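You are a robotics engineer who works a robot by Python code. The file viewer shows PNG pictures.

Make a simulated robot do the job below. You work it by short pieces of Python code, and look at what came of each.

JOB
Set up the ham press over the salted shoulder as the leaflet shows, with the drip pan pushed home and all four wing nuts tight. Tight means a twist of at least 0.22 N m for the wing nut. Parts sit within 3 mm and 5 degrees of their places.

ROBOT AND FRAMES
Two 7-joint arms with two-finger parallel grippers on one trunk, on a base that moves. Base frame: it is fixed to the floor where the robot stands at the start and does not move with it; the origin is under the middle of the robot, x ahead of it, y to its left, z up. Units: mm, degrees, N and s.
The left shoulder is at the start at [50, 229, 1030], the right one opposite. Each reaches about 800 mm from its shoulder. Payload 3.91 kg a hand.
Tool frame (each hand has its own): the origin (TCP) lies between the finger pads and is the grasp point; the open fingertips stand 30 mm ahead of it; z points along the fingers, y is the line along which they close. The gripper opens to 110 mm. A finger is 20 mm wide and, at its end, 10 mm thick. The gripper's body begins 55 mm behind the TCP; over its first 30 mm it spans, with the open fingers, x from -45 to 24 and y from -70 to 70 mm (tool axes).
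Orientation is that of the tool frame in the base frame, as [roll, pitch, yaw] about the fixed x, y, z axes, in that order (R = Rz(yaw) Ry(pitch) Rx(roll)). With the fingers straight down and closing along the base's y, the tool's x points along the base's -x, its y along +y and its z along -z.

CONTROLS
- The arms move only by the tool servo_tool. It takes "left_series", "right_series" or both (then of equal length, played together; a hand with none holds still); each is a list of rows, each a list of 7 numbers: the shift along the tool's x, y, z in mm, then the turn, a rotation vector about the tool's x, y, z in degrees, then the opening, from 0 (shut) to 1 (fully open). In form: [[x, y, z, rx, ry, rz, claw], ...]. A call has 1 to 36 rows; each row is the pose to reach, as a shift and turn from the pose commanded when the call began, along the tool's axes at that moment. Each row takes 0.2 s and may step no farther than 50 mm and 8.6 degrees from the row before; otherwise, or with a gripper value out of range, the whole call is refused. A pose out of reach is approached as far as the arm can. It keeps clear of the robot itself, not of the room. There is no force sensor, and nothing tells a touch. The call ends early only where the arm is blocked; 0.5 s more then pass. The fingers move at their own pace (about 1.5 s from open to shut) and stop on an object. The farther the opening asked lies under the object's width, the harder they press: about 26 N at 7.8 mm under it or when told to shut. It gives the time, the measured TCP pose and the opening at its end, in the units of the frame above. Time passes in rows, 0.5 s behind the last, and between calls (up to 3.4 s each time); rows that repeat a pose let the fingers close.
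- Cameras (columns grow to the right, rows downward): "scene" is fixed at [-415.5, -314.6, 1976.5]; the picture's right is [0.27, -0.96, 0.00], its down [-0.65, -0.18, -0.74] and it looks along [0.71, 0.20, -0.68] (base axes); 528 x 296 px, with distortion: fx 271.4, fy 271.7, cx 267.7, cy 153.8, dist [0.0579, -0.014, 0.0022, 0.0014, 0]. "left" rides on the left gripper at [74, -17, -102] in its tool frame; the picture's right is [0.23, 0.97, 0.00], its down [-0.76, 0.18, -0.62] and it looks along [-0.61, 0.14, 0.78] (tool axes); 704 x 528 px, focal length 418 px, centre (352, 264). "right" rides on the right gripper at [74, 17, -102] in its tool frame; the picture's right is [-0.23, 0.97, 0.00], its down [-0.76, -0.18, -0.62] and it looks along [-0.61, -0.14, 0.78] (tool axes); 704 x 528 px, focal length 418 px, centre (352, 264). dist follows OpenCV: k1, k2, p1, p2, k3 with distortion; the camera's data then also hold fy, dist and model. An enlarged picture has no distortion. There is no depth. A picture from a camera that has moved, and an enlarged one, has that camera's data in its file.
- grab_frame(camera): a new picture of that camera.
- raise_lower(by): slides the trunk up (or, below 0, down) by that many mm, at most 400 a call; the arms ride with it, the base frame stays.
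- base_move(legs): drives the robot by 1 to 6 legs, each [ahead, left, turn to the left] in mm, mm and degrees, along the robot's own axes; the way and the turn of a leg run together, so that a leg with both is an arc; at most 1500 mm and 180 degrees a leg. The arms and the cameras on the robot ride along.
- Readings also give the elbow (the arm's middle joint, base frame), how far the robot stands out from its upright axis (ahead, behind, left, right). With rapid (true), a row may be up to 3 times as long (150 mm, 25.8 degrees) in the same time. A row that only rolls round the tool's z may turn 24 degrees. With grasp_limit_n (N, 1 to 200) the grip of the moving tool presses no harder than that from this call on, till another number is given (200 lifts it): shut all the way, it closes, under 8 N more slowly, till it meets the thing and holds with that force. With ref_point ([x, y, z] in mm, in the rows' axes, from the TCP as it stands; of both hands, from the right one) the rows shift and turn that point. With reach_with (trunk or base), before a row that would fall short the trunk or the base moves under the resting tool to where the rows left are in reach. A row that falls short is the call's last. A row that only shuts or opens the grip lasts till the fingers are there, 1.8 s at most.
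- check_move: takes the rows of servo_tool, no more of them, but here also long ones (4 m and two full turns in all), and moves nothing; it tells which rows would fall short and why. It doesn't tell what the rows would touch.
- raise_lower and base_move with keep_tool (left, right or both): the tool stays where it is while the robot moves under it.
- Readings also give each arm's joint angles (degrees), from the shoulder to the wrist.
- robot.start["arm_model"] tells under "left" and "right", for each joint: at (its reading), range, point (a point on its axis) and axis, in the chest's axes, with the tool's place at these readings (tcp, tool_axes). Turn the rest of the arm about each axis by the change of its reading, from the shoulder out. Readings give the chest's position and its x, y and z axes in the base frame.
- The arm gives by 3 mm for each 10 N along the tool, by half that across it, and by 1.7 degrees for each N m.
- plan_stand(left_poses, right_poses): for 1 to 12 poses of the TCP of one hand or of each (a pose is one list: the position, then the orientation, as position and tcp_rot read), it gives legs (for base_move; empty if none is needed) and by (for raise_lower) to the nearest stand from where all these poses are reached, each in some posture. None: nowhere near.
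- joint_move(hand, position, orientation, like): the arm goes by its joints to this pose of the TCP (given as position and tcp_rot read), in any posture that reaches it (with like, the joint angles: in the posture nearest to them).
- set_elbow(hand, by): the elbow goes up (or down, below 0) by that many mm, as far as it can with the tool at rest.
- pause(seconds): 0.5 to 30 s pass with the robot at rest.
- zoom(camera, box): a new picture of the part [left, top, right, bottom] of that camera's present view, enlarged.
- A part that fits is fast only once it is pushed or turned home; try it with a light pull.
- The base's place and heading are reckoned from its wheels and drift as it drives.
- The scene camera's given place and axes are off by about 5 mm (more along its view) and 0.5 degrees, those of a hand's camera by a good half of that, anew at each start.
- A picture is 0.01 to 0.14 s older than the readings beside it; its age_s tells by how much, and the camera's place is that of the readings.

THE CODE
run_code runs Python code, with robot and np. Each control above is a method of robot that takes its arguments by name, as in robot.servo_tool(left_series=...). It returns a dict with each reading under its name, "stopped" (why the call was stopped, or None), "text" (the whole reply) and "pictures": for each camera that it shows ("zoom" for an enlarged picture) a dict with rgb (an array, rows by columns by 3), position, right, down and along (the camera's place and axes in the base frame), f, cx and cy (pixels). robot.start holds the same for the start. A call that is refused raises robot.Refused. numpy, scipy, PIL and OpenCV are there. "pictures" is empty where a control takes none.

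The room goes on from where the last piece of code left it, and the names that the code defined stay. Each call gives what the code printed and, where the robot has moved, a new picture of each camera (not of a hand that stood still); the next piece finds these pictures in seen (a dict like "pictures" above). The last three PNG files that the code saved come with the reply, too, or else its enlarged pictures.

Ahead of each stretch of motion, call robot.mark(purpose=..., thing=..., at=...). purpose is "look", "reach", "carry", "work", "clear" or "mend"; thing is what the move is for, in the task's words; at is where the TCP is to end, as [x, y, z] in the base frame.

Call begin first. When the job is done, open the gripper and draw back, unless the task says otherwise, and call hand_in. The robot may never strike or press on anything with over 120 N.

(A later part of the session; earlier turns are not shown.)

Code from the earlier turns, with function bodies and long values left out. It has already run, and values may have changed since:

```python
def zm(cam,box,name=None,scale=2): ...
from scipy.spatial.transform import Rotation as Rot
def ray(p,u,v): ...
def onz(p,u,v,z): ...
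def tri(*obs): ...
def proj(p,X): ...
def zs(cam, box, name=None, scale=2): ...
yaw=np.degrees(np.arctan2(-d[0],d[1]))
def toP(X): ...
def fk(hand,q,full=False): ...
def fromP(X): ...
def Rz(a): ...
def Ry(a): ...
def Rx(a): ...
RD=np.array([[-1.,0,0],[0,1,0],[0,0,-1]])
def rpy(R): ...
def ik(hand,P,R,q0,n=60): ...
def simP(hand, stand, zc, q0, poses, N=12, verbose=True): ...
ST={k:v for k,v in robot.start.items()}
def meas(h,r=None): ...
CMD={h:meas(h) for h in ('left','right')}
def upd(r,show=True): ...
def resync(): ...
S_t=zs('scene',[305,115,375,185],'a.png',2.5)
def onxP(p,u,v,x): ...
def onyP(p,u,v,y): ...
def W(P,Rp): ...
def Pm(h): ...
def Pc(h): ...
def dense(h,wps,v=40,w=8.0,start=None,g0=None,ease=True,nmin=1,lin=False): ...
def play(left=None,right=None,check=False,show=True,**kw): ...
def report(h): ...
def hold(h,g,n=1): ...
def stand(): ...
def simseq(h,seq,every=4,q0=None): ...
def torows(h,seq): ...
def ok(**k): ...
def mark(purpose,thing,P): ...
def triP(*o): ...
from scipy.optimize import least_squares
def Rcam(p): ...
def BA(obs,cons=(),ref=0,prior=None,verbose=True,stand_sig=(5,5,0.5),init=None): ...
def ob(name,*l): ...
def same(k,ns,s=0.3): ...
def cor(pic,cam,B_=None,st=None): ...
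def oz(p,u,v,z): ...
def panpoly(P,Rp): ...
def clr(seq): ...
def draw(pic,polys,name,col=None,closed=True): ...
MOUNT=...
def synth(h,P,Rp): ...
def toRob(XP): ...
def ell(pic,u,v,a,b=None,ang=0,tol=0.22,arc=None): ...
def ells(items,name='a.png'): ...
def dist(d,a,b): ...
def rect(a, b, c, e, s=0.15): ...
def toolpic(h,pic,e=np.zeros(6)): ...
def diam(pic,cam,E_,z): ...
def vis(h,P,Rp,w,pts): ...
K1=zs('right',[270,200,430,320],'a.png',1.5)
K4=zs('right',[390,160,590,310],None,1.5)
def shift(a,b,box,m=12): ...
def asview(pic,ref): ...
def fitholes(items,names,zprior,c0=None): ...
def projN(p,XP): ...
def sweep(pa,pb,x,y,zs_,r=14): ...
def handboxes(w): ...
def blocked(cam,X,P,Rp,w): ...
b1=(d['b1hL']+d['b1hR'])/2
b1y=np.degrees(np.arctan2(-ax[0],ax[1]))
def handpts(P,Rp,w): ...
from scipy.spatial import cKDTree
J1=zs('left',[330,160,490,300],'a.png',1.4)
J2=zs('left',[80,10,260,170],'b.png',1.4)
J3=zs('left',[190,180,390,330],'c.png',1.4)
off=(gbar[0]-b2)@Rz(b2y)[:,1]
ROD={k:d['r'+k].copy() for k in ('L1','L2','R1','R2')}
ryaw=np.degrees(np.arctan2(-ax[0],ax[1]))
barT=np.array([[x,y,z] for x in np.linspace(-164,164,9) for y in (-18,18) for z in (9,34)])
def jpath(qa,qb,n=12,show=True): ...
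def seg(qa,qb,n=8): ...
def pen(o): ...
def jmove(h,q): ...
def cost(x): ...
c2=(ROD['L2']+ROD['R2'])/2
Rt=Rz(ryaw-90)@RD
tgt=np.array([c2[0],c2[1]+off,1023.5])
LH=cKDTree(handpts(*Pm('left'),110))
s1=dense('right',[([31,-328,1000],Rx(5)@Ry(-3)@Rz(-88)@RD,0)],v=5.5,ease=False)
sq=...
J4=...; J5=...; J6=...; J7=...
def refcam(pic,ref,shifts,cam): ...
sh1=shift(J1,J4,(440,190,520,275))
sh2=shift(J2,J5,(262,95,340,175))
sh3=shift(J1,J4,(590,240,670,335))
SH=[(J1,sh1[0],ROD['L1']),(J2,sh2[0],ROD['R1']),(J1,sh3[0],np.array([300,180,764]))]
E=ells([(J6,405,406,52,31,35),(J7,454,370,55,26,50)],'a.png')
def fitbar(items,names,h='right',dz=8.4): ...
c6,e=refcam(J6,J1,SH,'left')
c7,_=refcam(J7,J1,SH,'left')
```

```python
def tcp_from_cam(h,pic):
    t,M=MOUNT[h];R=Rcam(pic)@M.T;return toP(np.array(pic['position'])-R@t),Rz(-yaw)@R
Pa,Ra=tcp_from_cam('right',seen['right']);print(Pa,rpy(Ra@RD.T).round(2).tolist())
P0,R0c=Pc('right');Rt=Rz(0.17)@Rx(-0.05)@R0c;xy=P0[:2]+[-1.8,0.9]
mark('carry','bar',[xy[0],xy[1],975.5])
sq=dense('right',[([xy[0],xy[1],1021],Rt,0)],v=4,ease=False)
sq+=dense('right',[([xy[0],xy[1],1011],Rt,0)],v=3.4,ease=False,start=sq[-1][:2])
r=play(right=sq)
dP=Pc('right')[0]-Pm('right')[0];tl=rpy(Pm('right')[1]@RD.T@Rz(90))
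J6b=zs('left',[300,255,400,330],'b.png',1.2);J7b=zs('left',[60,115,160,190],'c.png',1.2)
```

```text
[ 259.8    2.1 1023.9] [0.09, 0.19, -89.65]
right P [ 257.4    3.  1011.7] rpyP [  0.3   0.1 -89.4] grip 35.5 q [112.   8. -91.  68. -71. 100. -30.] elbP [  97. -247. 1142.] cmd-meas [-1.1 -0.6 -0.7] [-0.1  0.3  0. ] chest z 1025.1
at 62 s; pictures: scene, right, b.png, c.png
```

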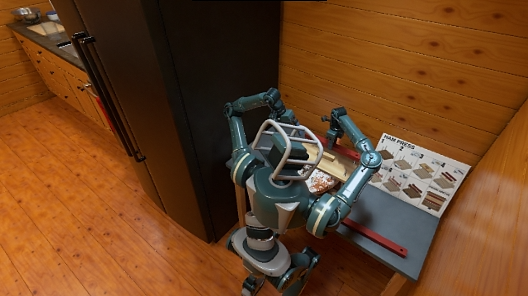

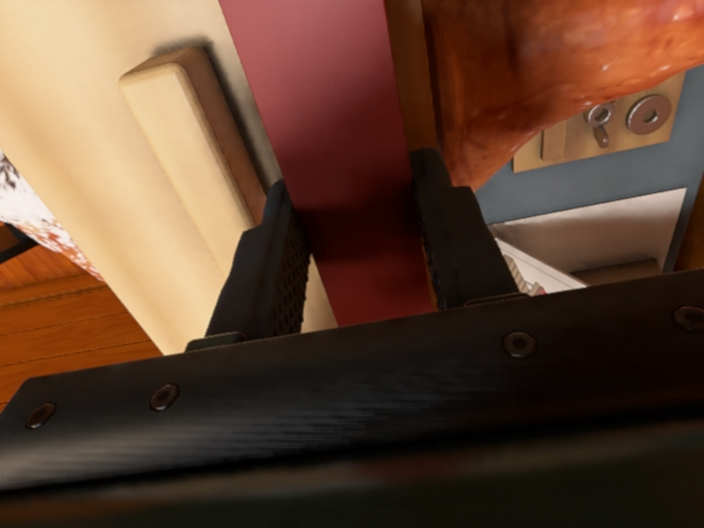

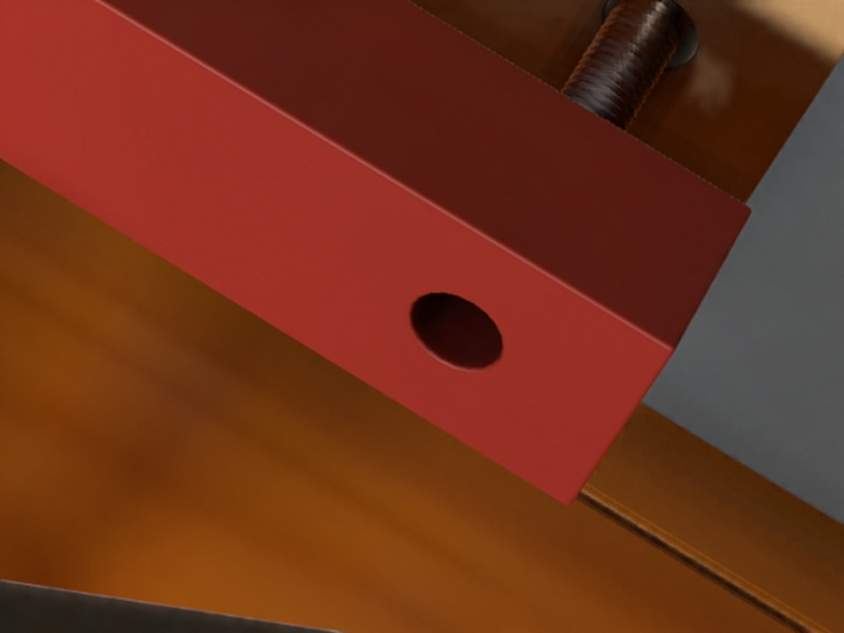

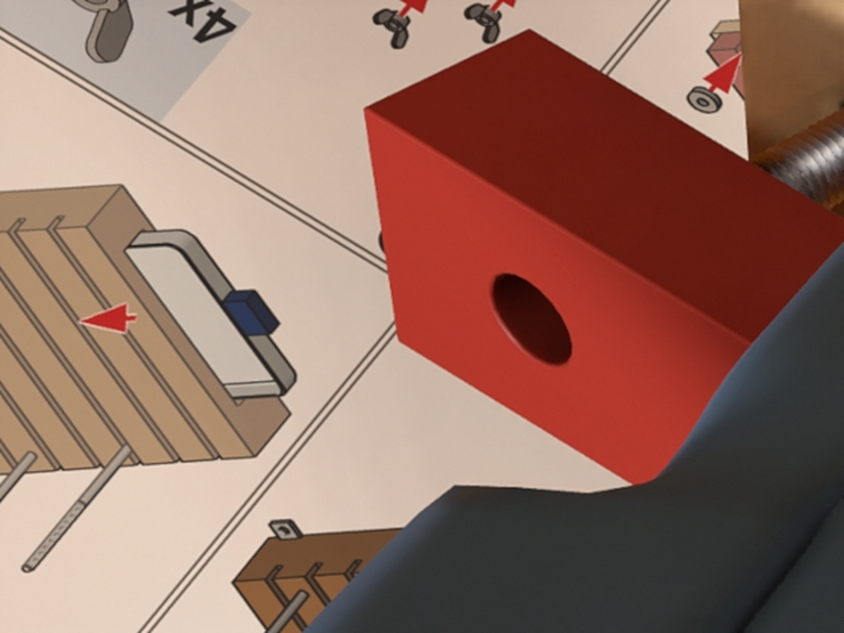

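```python
E=ells([(J6b,456,331,50,31,35),(J7b,532,319,55,26,50)],'a.png')
c6,e=refcam(J6b,J1,SH,'left');c7,_=refcam(J7b,J1,SH,'left')
zl=onxP(c6,*E[0][:2],ROD['L2'][0]);zr=onxP(c7,*E[1][:2],ROD['R2'][0]);print(zl,zr)
if max(zl[2],zr[2])<1006.5:
    sq=dense('right',[([xy[0]+0.4,xy[1],975.0],Rt,0)],v=9)
    r=play(right=sq)
    _=zs('left',[60,0,500,330],'b.png',1.3)
    TR1=zs('right',[500,20,704,200],'c.png',1.3)
```

```text
[456.7 330.6  63.6 101.1] 84
[532.  319.5  51.3 110.2] 83
[ 257.   143.8 1002.6] [ 259.2 -140.6 1001.6]
right P [258.1   2.3 978. ] rpyP [  0.    0.1 -89.6] grip 35.5 q [110.  10. -94.  71. -71.  96. -29.] elbP [ 100. -254. 1127.] cmd-meas [-1.4  0.1 -3. ] [-0.1 -0.   0.2] chest z 1023.8
at 63 s; pictures: scene, right, a.png, b.png, c.png
```

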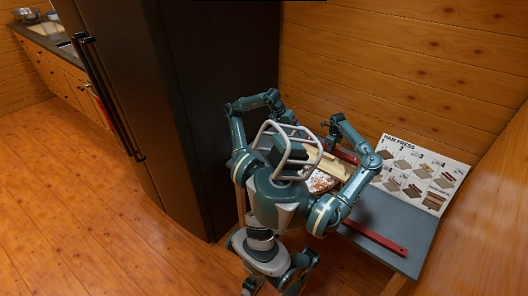

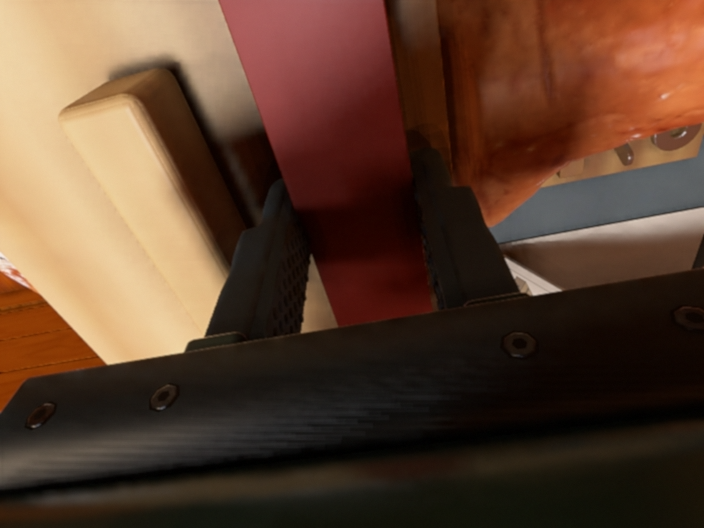

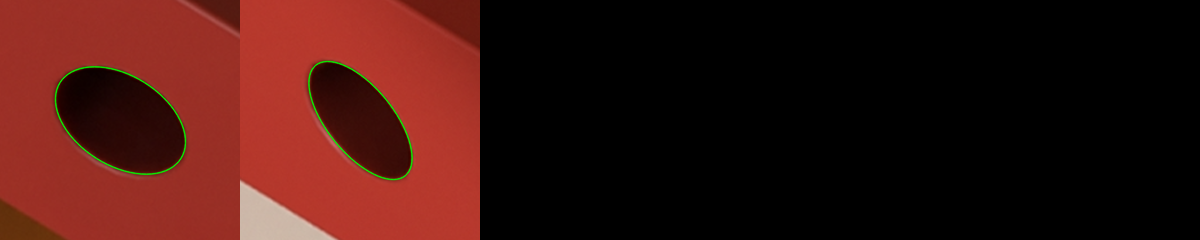

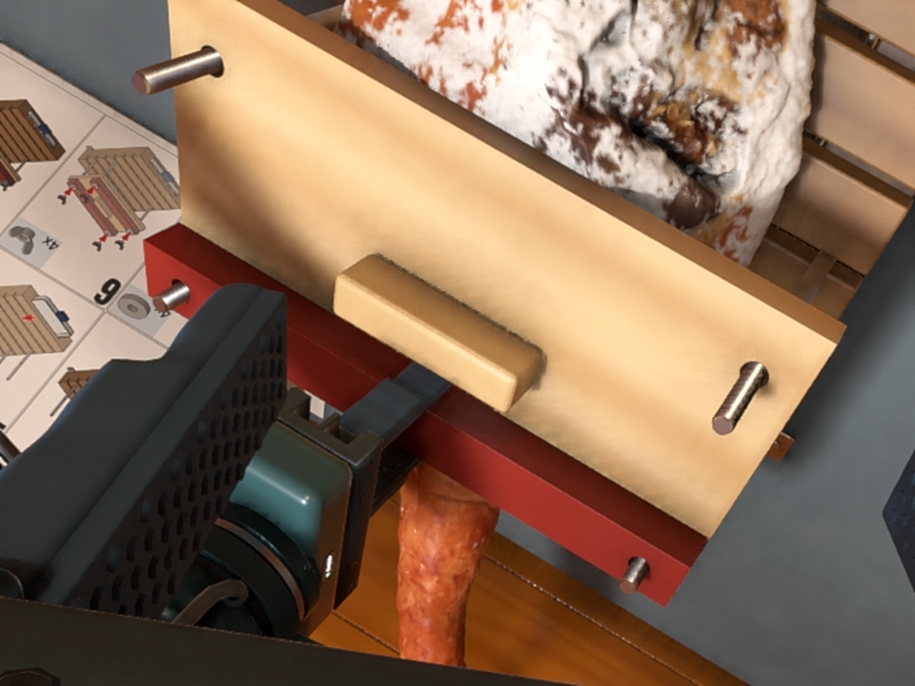

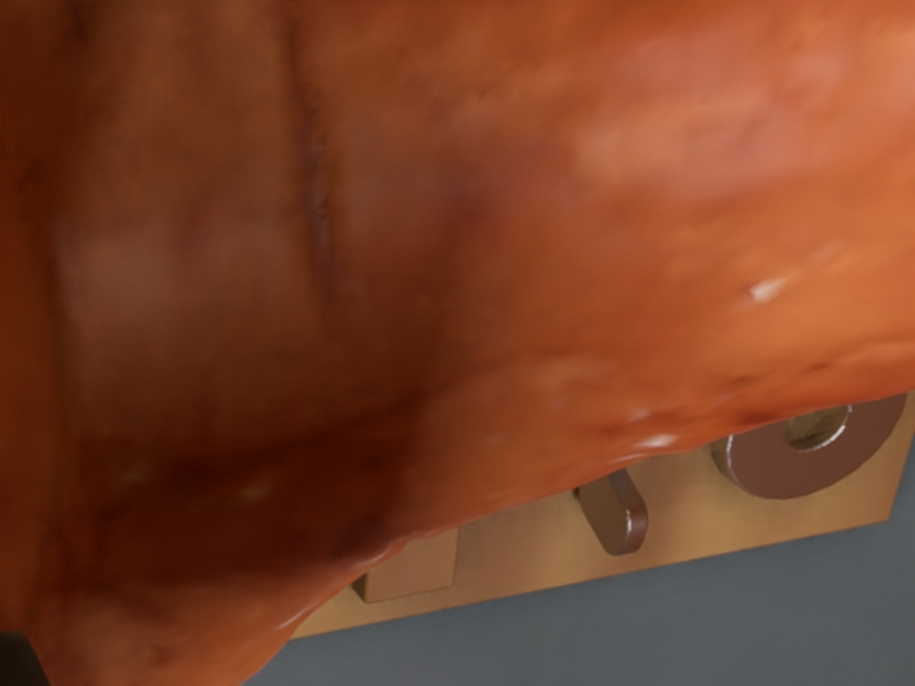

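```python
Rg1=Rz(-90+b1y)@RD
P0,R0c=Pc('right')
s0=[(fromP(P0+[0,0,1.5]),CMD['right'][1],0.40)]
sR=dense('right',[([257,0,1030],R0c,0.42),([200,-130,1050],R0c,0.48),([90,-300,980],Rg1,0.5),([b1[0]+2,b1[1]+2,870],Rg1,0.5),([b1[0],b1[1],835],Rg1,0.5)],v=36,start=s0[-1][:2],g0=0.4)
sR+=dense('right',[([b1[0],b1[1],795.5],Rg1,0.5)],v=16,start=sR[-1][:2],g0=0.5)
c1=(ROD['L1']+ROD['R1'])/2;Rt=Rz(ryaw-90)@RD;tgt=np.array([c1[0]-1,c1[1],1023.5])
sB=dense('right',[([b1[0],b1[1],815],Rg1,0)],v=12,ease=False,start=sR[-1][:2],g0=0)
sB+=dense('right',[([45,-358,930],Rg1,0),([75,-290,1025],Rt,0),([125,-160,1044],Rt,0),([tgt[0],-30,1038],Rt,0),(tgt,Rt,0)],v=32,start=sB[-1][:2],g0=0)
simseq('right',s0+sR+sB,2);ok(right=s0+sR+sB)
print('clear of left hand',min(LH.query(np.r_[handpts(toP(p),Rz(-yaw)@R,36),toP(p)+barT@(Rz(-yaw)@R).T])[0].min() for p,R,g in sB))
```

```text
1 [257.   2. 994.] [111.   9. -93.  69. -70.  98. -29.] err 0.0 0.0 elbow [  98. -249. 1136.]
3 [ 248.  -23. 1040.] [116.  12. -91.  70. -68. 103. -31.] err 0.0 0.0 elbow [  87. -265. 1157.]
5 [ 221.  -85. 1048.] [117.  24. -90.  83. -66. 104. -29.] err 0.0 0.0 elbow [  68. -330. 1157.]
7 [ 191. -147. 1049.] [119.  37. -89.  94. -65. 106. -29.] err 0.0 0.0 elbow [  38. -389. 1149.]
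9 [ 157. -204. 1035.] [119.  49. -89. 105. -65. 107. -31.] err 0.0 0.0 elbow [  -0. -442. 1130.]
11 [ 122. -257. 1010.] [118.  62. -89. 115. -66. 108. -35.] err 0.0 0.0 elbow [ -48. -485. 1101.]
13 [  86. -305.  976.] [117.  76. -90. 124. -69. 108. -41.] err 0.0 0.0 elbow [-104. -516. 1067.]
15 [  52. -343.  931.] [114.  89. -92. 131. -75. 106. -49.] err 0.0 0.0 elbow [-167. -530. 1033.]
17 [  30. -367.  871.] [108.  99. -98. 136. -85.  99. -56.] err 0.0 0.0 elbow [-218. -529. 1012.]
19 [  28. -369.  835.] [ 105.  101. -103.  136.  -91.   93.  -57.] err 0.0 0.0 elbow [-226. -528. 1010.]
21 [  28. -369.  814.] [ 102.  101. -106.  136.  -94.   89.  -57.] err 0.0 0.0 elbow [-227. -528. 1010.]
23 [  28. -369.  796.] [ 100.  100. -108.  136.  -97.   86.  -57.] err 0.0 0.0 elbow [-225. -529. 1011.]
25 [  28. -369.  815.] [ 102.  101. -106.  136.  -94.   89.  -57.] err 0.0 0.0 elbow [-227. -528. 1010.]
27 [  33. -367.  857.] [ 107.   99. -100.  136.  -87.   97.  -56.] err 0.0 0.0 elbow [-218. -529. 1012.]
29 [  43. -360.  919.] [113.  94. -93. 132. -77. 106. -53.] err 0.0 0.0 elbow [-189. -531. 1023.]
31 [  56. -339.  977.] [118.  84. -87. 127. -69. 112. -45.] err 0.0 0.0 elbow [-147. -527. 1048.]
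33 [  72. -298. 1021.] [121.  73. -85. 122. -62. 114. -35.] err 0.0 0.0 elbow [ -97. -511. 1082.]
35 [  96. -242. 1037.] [121.  61. -85. 117. -60. 110. -28.] err 0.0 0.0 elbow [ -47. -481. 1113.]
37 [ 119. -184. 1043.] [121.  49. -86. 112. -60. 107. -22.] err 0.0 0.0 elbow [  -3. -441. 1137.]
39 [ 132. -122. 1044.] [120.  38. -86. 107. -60. 103. -17.] err 0.0 0.0 elbow [  32. -394. 1154.]
41 [ 140.  -60. 1041.] [120.  27. -87. 100. -61. 100. -13.] err 0.0 0.0 elbow [  58. -342. 1166.]
43 [ 141.   -8. 1029.] [119.  18. -88.  96. -61.  98. -10.] err 0.0 0.0 elbow [  73. -297. 1170.]
44 [ 141.    2. 1024.] [118.  16. -88.  95. -62.  97. -10.] err 0.0 0.0 elbow [  76. -289. 1168.]
45 rows: every row is in reach
clear of left hand 55.93512317659745
at 63 s; pictures: scene
```

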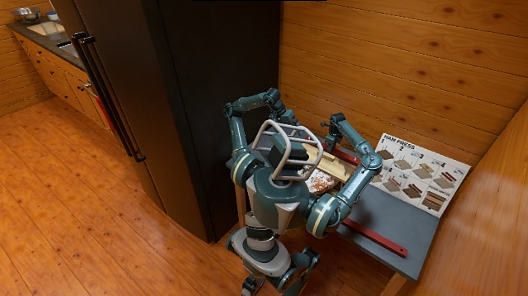

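```python
mark('clear','bar',[257,0,1030])
r=play(right=s0,show=False)
mark('reach','bar',[b1[0],b1[1],795.5])
r=play(right=sR+[(sR[-1][0],sR[-1][1],0.0)]);print(ST['stands out'])
gbar=Pm('right');print(tcp_from_cam('right',r['pictures']['right'])[0] if 'right' in r['pictures'] else r['pictures'].keys())
J8=zs('left',[330,160,490,300],'a.png',1.4);J9=zs('left',[80,10,260,170],'b.png',1.4)
```

```text
right P [  27.4 -368.7  795.2] rpyP [  0.    0.1 -87. ] grip 35.6 q [ 102.  100. -109.  136.  -97.   86.  -57.] elbP [-225. -528. 1005.] cmd-meas [0.5 0.1 0.3] [-0.1 -0.  -0.1] chest z 1021.2
[326.0, 295.0, 513.0, 601.0]
dict_keys([])
at 70 s; pictures: scene, right, a.png, b.png
```

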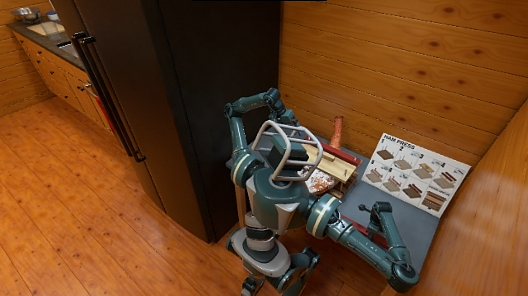

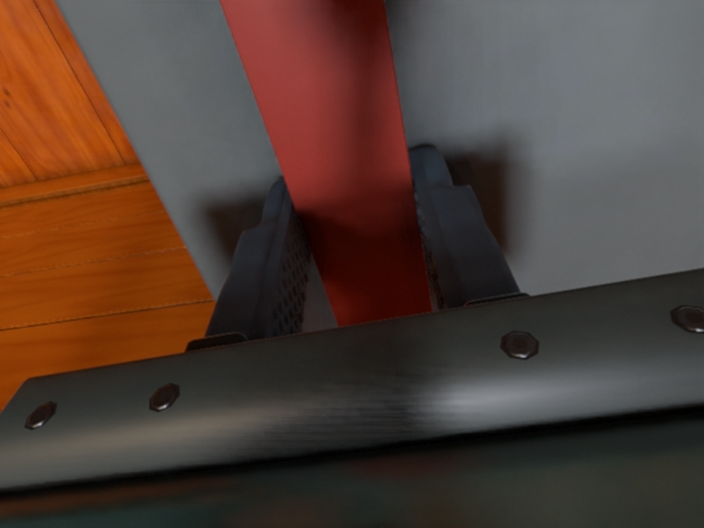

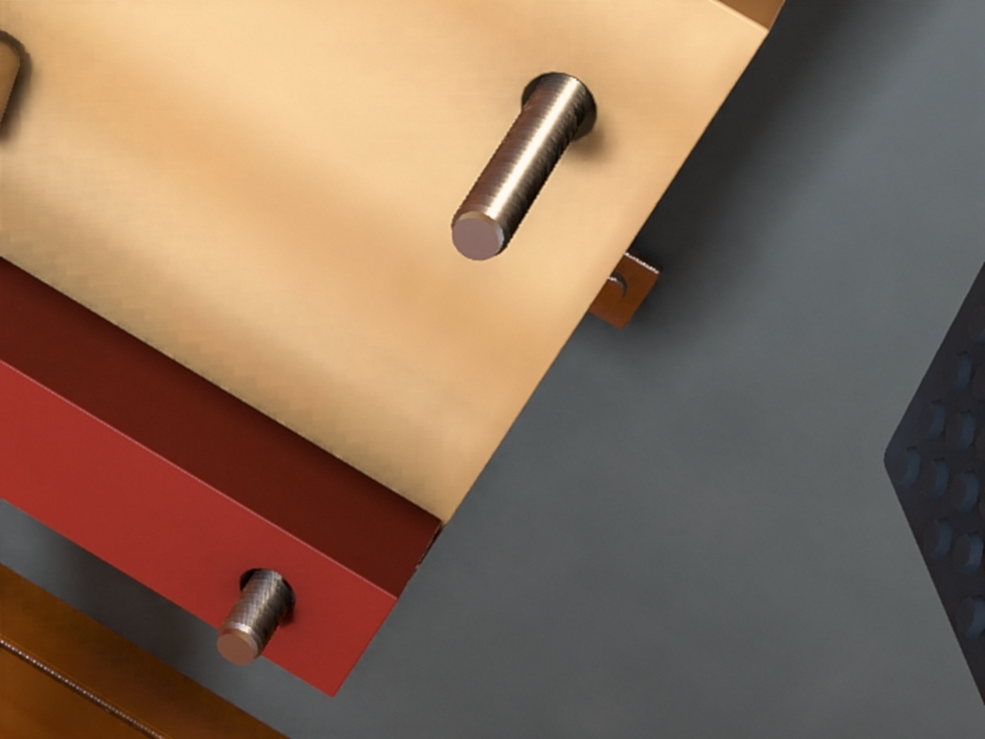

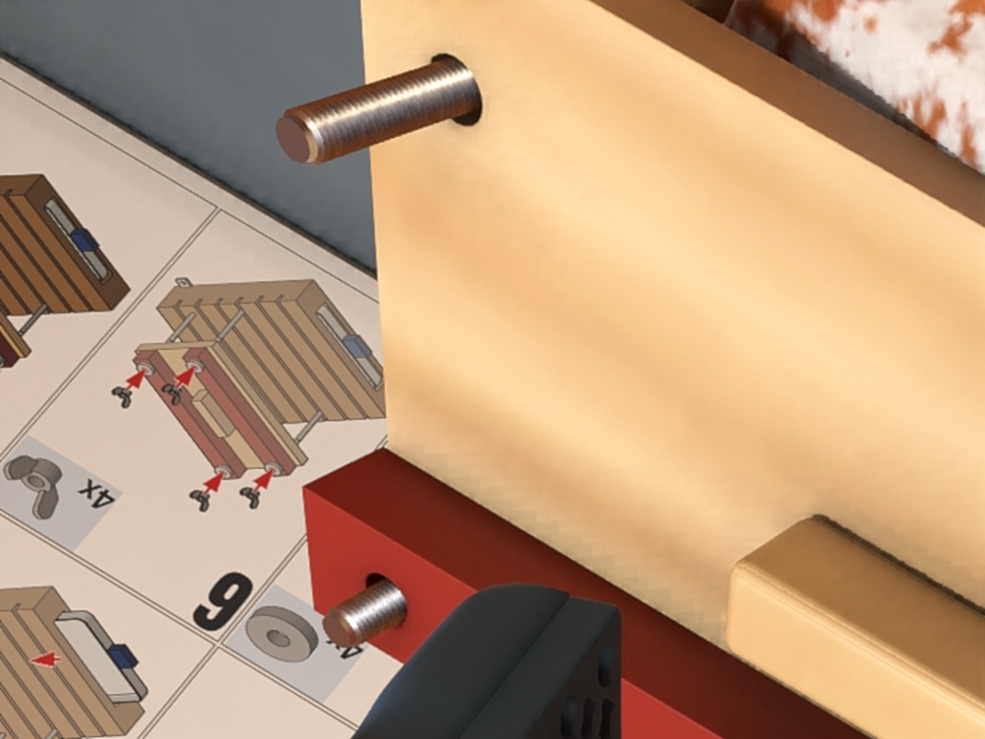

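```python
tgt=np.array([c1[0]-1.2,c1[1]-0.3,1023.0])
sB=dense('right',[([b1[0],b1[1],815],Rg1,0)],v=12,ease=False)
sB+=dense('right',[([45,-358,930],Rg1,0),([75,-290,1025],Rt,0),([125,-160,1044],Rt,0),([tgt[0],-30,1038],Rt,0),(tgt,Rt,0)],v=32,start=sB[-1][:2],g0=0)
if ok(right=sB):
    mark('carry','bar',tgt)
    r=play(right=sB)
    J4=zs('left',[330,160,490,300],'a.png',1.4);J5=zs('left',[80,10,260,170],None,1.4)
    J6=zs('left',[345,180,465,270],'b.png',1.2);J7=zs('left',[45,5,165,95],'c.png',1.2)
```

```text
21 rows: every row is in reach
right P [ 139.5    1.9 1024.1] rpyP [  0.1  -0.3 -89.4] grip 35.6 q [121.  16. -92.  95. -60.  95. -11.] elbP [  68. -290. 1182.] cmd-meas [ 1.6 -0.6 -1.1] [ 0.3  0.1 -0.1] chest z 1025.4
at 74 s; pictures: scene, right, a.png, b.png, c.png
```

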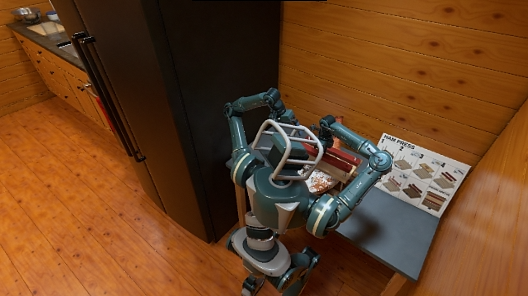

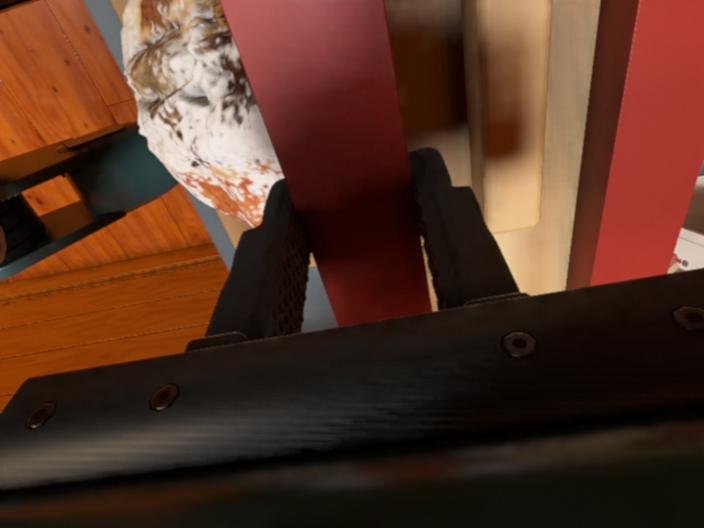

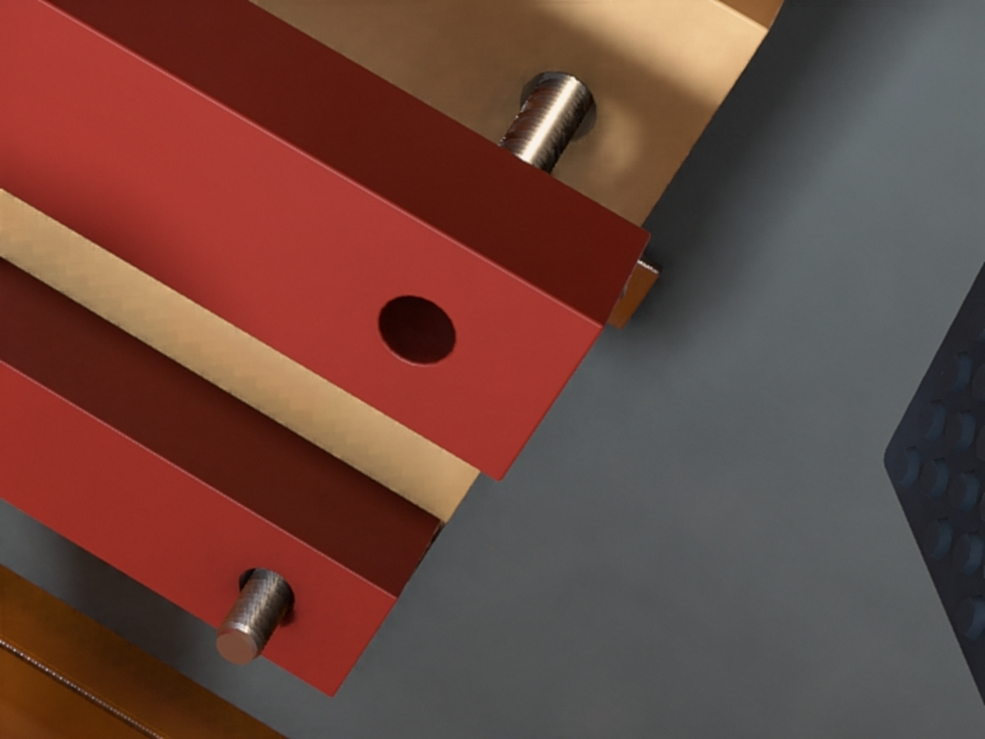

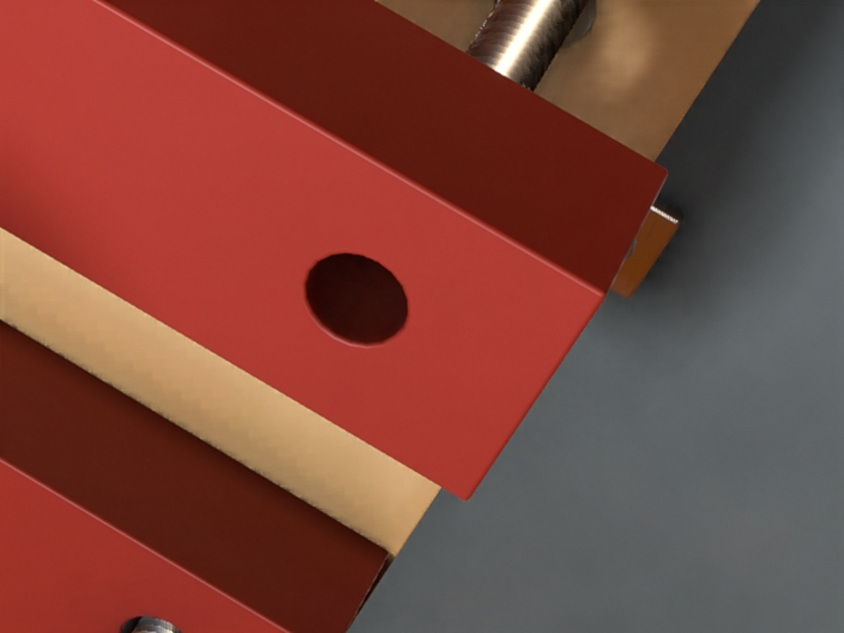

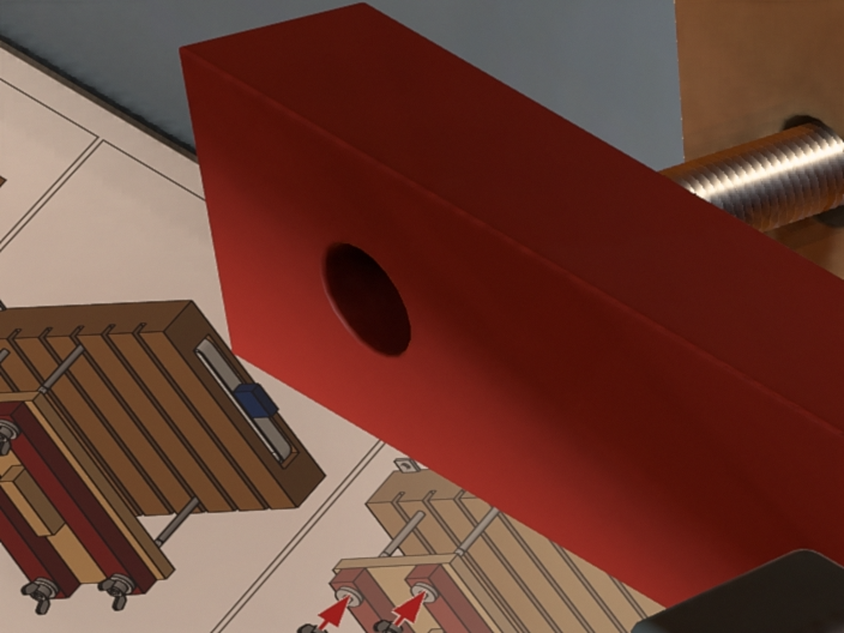

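```python
sh1=shift(J1,J4,(212,622,262,668));sh2=shift(J2,J5,(430,50,490,130));print(sh1,sh2,shift(J8,J4,(212,560,300,668)),shift(J9,J5,(430,50,490,130)))
SH=[(J1,sh1[0],ROD['L2']),(J2,shift(J2,J9,(262,95,340,175))[0]+shift(J9,J5,(430,50,490,130))[0],ROD['R1'])]
E=ells([(J6,357,300,54,44,30),(J7,368,299,64,34,57)],'a.png')
c6,e=refcam(J6,J1,SH,'left');c7,_=refcam(J7,J1,SH,'left');print(e.round(2).tolist())
x=fitbar([(c6,*E[0][:2]),(c7,*E[1][:2])],['L1','R1'],dz=9.3)
Pa,Ra=tcp_from_cam('right',seen['right']);print(Pa,rpy(Ra@RD.T).round(2).tolist(),c1)
```

```text
(array([0.6, 0. ]), 0.8843956589698792) (array([ 2. , -1.9]), 0.6257702112197876) (array([-0.6,  0. ]), 0.9737935066223145) (array([-1., -1.]), 0.6375241279602051)
[356.6 299.   84.8 108.7] 78
[367.2 299.6  61.4 129.5] 77
[-0.12, 0.01, 0.28, -0.0, 0.0, -0.02]
dx,dy,dz,roll,dyaw [-2.0, -0.19, 30.13, -0.28, 0.19] [0.1, 0.0, -0.1, -0.2, 0.1, 0.1, 1.0, 0.3]
[ 141.1    1.8 1023.7] [0.08, -0.27, -89.41] [142.3   1.6 984.8]
at 74 s; pictures: a.png
```

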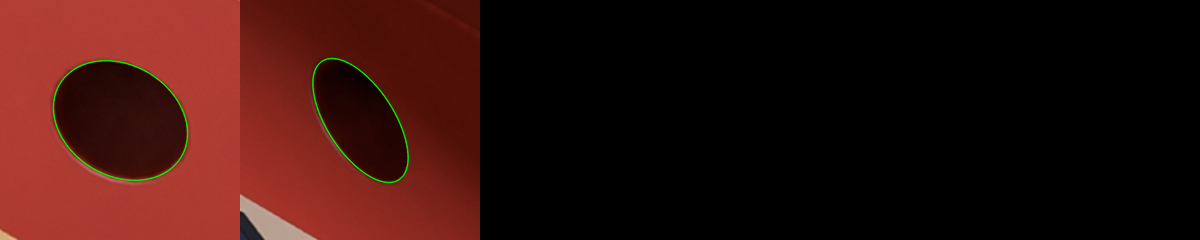

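```python
P0,R0c=Pc('right');Rt=Rz(-0.17)@Rx(0.2)@R0c;xy=P0[:2]+[1.9,0.2]
mark('carry','bar',[xy[0],xy[1],976])
sq=dense('right',[([xy[0],xy[1],1021],Rt,0)],v=4,ease=False)
sq+=dense('right',[([xy[0],xy[1],1011],Rt,0)],v=3.4,ease=False,start=sq[-1][:2])
r=play(right=sq)
J6b=zs('left',[345,180,465,270],None,1.2);J7b=zs('left',[45,5,165,95],None,1.2)
c6,e=refcam(J6b,J1,SH,'left');c7,_=refcam(J7b,J1,SH,'left')
u6=proj(c6,fromP([*ROD['L1'][:2],1002.7]));u7=proj(c7,fromP([*ROD['R1'][:2],1002.7]))
E=ells([(J6b,*u6,53,43,30),(J7b,*u7,62,31,57)],'a.png')
zl=onxP(c6,*E[0][:2],ROD['L1'][0]);zr=onxP(c7,*E[1][:2],ROD['R1'][0]);print(zl,zr)
if max(zl[2],zr[2])<1006 and Pc('right')[0][2]-Pm('right')[0][2]>-2.5:
    sq=dense('right',[([xy[0],xy[1],976.0],Rt,0)],v=9)
    r=play(right=sq)
    _=zs('left',[60,0,500,330],'b.png',1.3)
```

```text
right P [ 143.4    1.6 1011.6] rpyP [ -0.3   0.2 -89.7] grip 35.6 q [120.  17. -92.  96. -61.  93. -11.] elbP [  72. -291. 1175.] cmd-meas [-0.4 -0.2 -0.6] [ 0.  -0.3 -0. ] chest z 1025.4
[379.  264.1  82.9 104.8] 84
[465.2 281.7  60.2 123.1] 71
[ 141.2  143.2 1003.9] [ 143.4 -140.2 1001.8]
right P [143.2   2.2 977.6] rpyP [ -0.2   0.  -89.9] grip 35.6 q [118.  17. -95.  99. -63.  89. -10.] elbP [  76. -294. 1166.] cmd-meas [-0.2 -0.8 -1.6] [ 0.2 -0.2  0.2] chest z 1024.6
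at 77 s; pictures: scene, right, a.png, b.png
```

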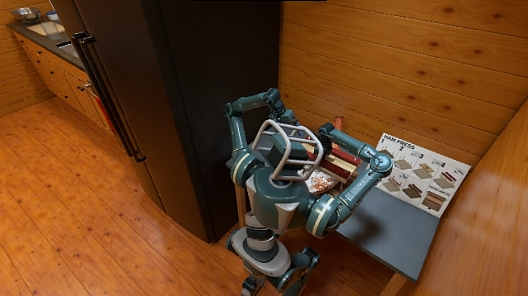

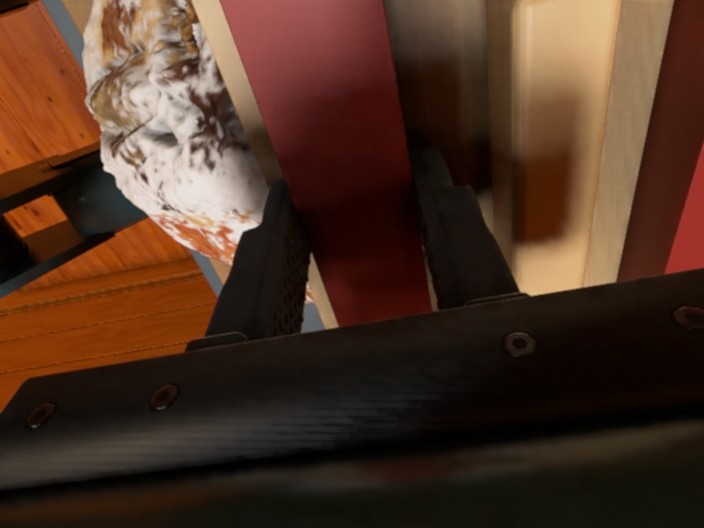

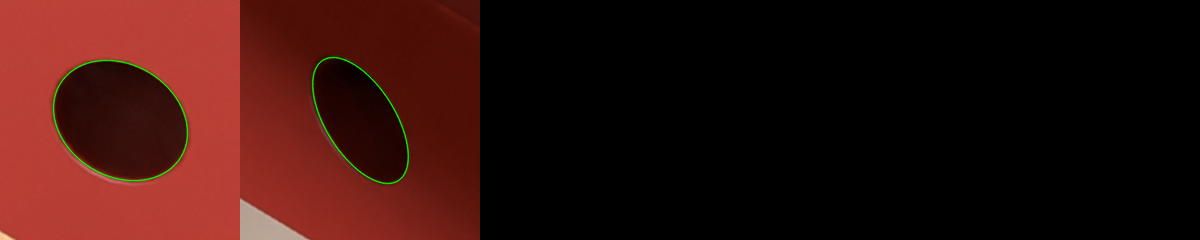

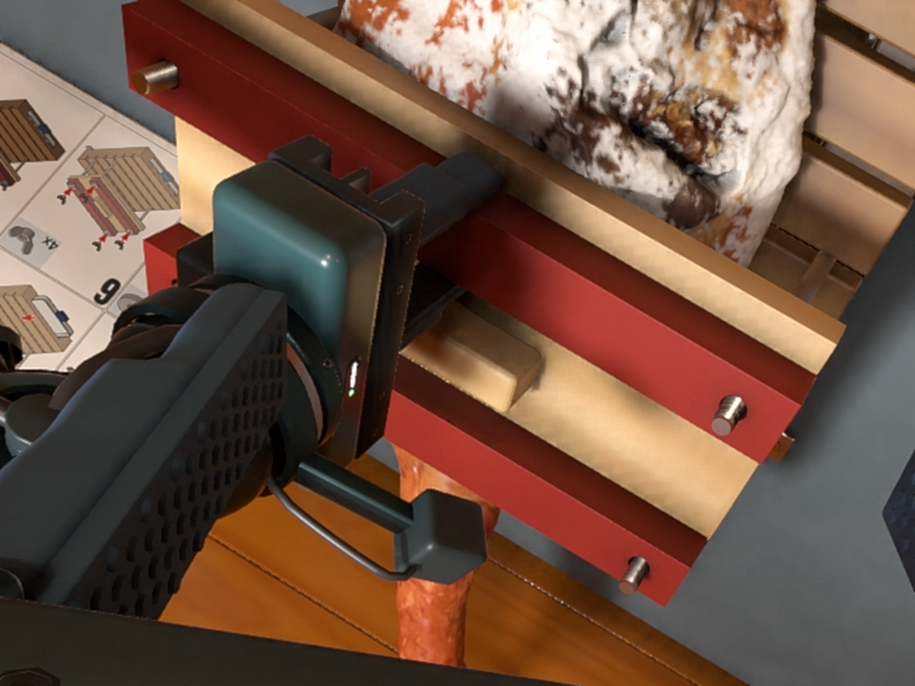

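```python
SB1=zs('scene',[205,190,345,296],'a.png',2.5)
SB2=zs('right',[0,40,240,300],'b.png',1.4)
cs=cor(SB1,'scene',st=0)
(sx,sy,sh),zc=stand();print(sx,sy,sh,zc)
pl=[[[sx,sy,z]] for z in (600,700,800,900,1000)]+[[[sx,sy-200,z]] for z in (600,700,800)]
draw(cs,[np.array(p) for p in pl]+[np.array([[-49,400,761],[-47,-600,761]])],'a.png')
```

```text
-240.76427374806735 8.921179005347625 -0.01037460901559939 1024.6
at 77 s; pictures: b.png, a.png
```

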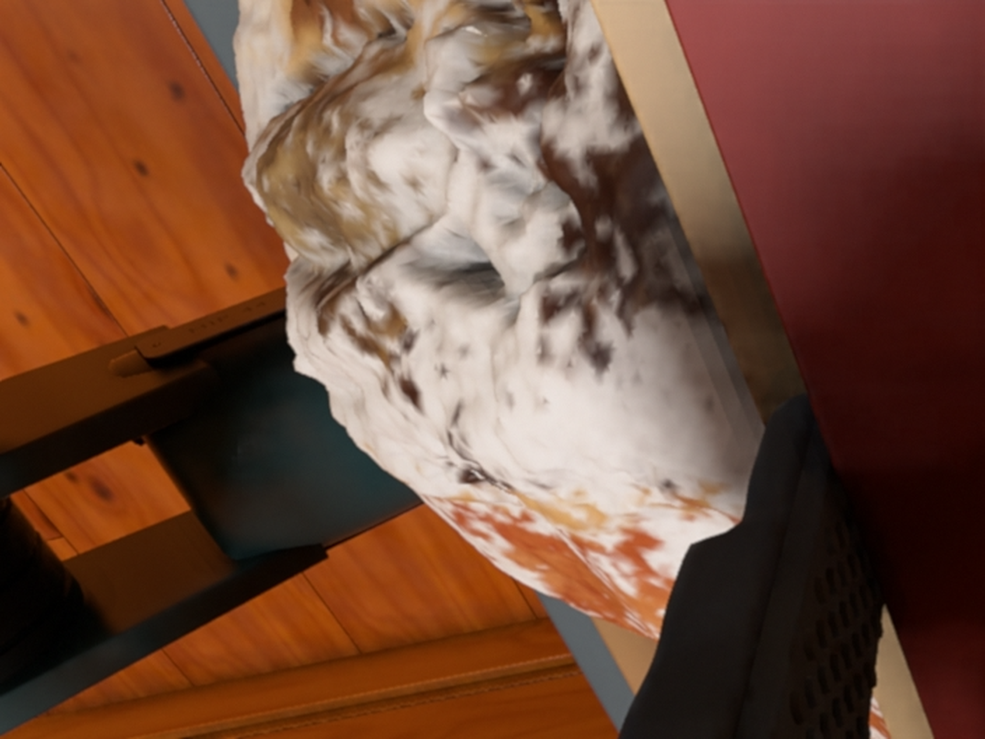

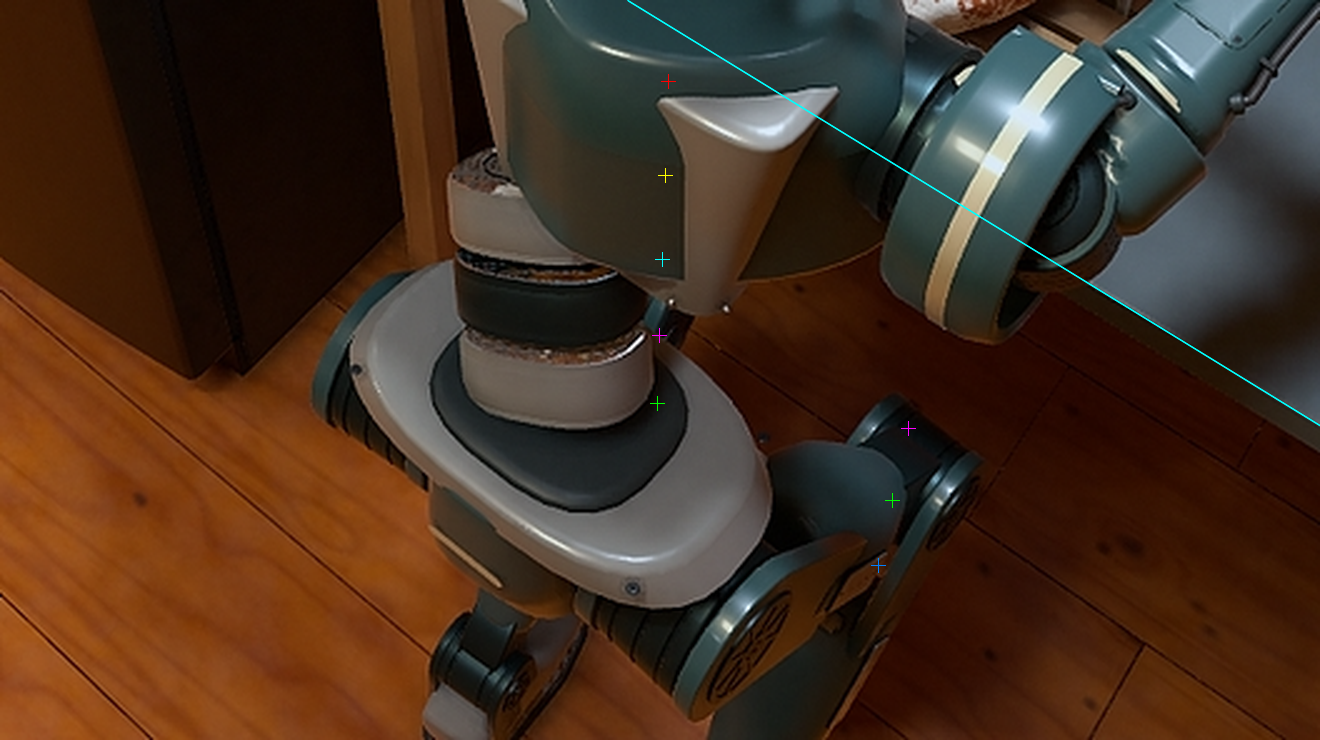

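```python
rob=lambda X:(np.array(X)-[sx,sy,0]).round()
print('hip',rob(onyP(cs,745,640,sy-205)),'knee',rob(onyP(cs,952,510,sy-205)),'chest bottom',rob(onyP(cs,700,312,sy-110)),rob(onyP(cs,780,278,sy-140)),'waist',rob(onyP(cs,555,385,sy)),'pelvis front',rob(onyP(cs,735,400,sy-60)))
# shank outlines in three views
views=[(cor(S_t,'scene',st=0),[(540,335),(560,285),(585,235),(603,195),(603,130),(586,95),(604,30),(625,8)],[(667,330),(668,290),(675,235),(680,195),(685,130),(690,80),(698,20),(685,4)]),
       (cor(K4,'right'),[(40,450),(110,490),(185,530),(250,580),(310,650),(365,700),(420,762)],[(388,240),(388,310),(420,375),(465,460),(500,545),(550,650),(618,735)]),
       (cor(J3,'left'),[(262,105),(295,180),(305,260),(302,380),(298,500),(302,600),(303,670)],[(558,280),(540,345),(505,420),(478,490),(462,560),(458,630),(458,690)])]
def outline_dist(c,pl,X):
    pl=np.array(pl,float);dl=np.concatenate([np.linspace(pl[i],pl[i+1],25) for i in range(len(pl)-1)])
    o=c['position'];D=np.array([ray(c,*q)[1] for q in dl]);dd=np.linalg.norm(np.cross(D,fromP(X)-o),axis=1);i=dd.argmin();return dd[i],0<i<len(dl)-1
SHK=[]
for x in (335,355,375,395,415,435):
    def rs(p):
        X=np.array([x,p[0],p[1]]);r=[]
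        for c,a,b in views:
            for pl in (a,b):
                dd,inn=outline_dist(c,pl,X);r.append((dd-p[2])*(1 if inn else 0.05))
        return r
    s=least_squares(rs,[10+(x-335)*.4,885+(x-335)*.7,35],diff_step=1e-3);SHK.append([x,*s.x]);print(x,s.x,np.round(s.fun))
c=cor(K1,'right')
print('strip washer',oz(c,629,332,783),'nuts',oz(c,445,553,778),oz(c,668,440,778),'strip',oz(c,288,466,773),oz(c,303,523,773),oz(c,720,250,773),'tray',oz(c,212,397,765))
```

```text
hip [-191. -205.  843.] knee [ 116. -205.  503.] chest bottom [-114. -110.  996.] [ -81. -140. 1019.] waist [-116.   -0.  792.] pelvis front [ 15. -60. 653.]
335 [ 16.2 917.5  33.3] [-1.  0.  0.  1. -0.  0.]
355 [ 23.6 931.   29.5] [-1.  1. -0.  0. -0.  0.]
375 [ 29.3 941.7  26.1] [-1.  0.  0.  1. -0.  0.]
395 [ 35.9 952.5  23. ] [-1.  0. -1.  1.  0.  1.]
415 [ 43.4 960.5  21.7] [-1.  0. -0.  1. -0.  1.]
435 [ 53.7 969.5  21.7] [ 0.  0.  0. -0. -0. -0.]
strip washer [401.3 -26.9 783. ] nuts [441.8 -83.4 778. ] [442.8 -18.  778. ] strip [ 399.7 -114.7  773. ] [ 417.1 -114.7  773. ] [399.4   7.  773. ] tray [ 378.4 -125.2  765. ]
at 77 s; pictures: none, as the robot has not moved
```

```python
ct=cor(S_t,'scene',st=0)
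print('leaflet top',onyP(ct,1113,188,-183),'bottom',oz(ct,880,683,761),'wall foot',oz(ct,980,468,761),oz(ct,430,237,761),oz(cor(K1,'right'),800,612,761))
views[0]=(views[0][0],[(392,430),(430,380),(500,358),(530,345)]+views[0][1],[(708,520),(695,440),(680,400),(668,370)]+views[0][2])
cK1=cor(K1,'right')
for x in (275,295,315):
    def rs(p):
        X=np.array([x,p[0],p[1]]);r=[]
        for c,pl in [(views[0][0],views[0][1]),(views[0][0],views[0][2]),(cK1,[(420,0),(480,70),(600,160),(720,238),(840,295),(900,335)]),(views[1][0],[(488,0),(440,120),(410,195),(388,240),(388,310)])]:
            dd,inn=outline_dist(c,pl,X);r.append((dd-p[2])*(1 if inn else 0.05))
        return r
    s=least_squares(rs,[5,890,55],diff_step=1e-3);print(x,s.x,np.round(s.fun))
```

```text
leaflet top [ 481.7 -183.  1034. ] bottom [ 348.3 -181.1  761. ] wall foot [ 549.7 -154.   761. ] [532.3 221.5 761. ] [540.1  25.  761. ]
275 [ -4.4 889.4  60.8] [ 3.  2. -1. -3.]
295 [  0.7 896.3  50.1] [ 1.  1. -1. -1.]
315 [  8.  897.8  42.8] [-0. -0.  0.  0.]
at 77 s; pictures: none, as the robot has not moved
```

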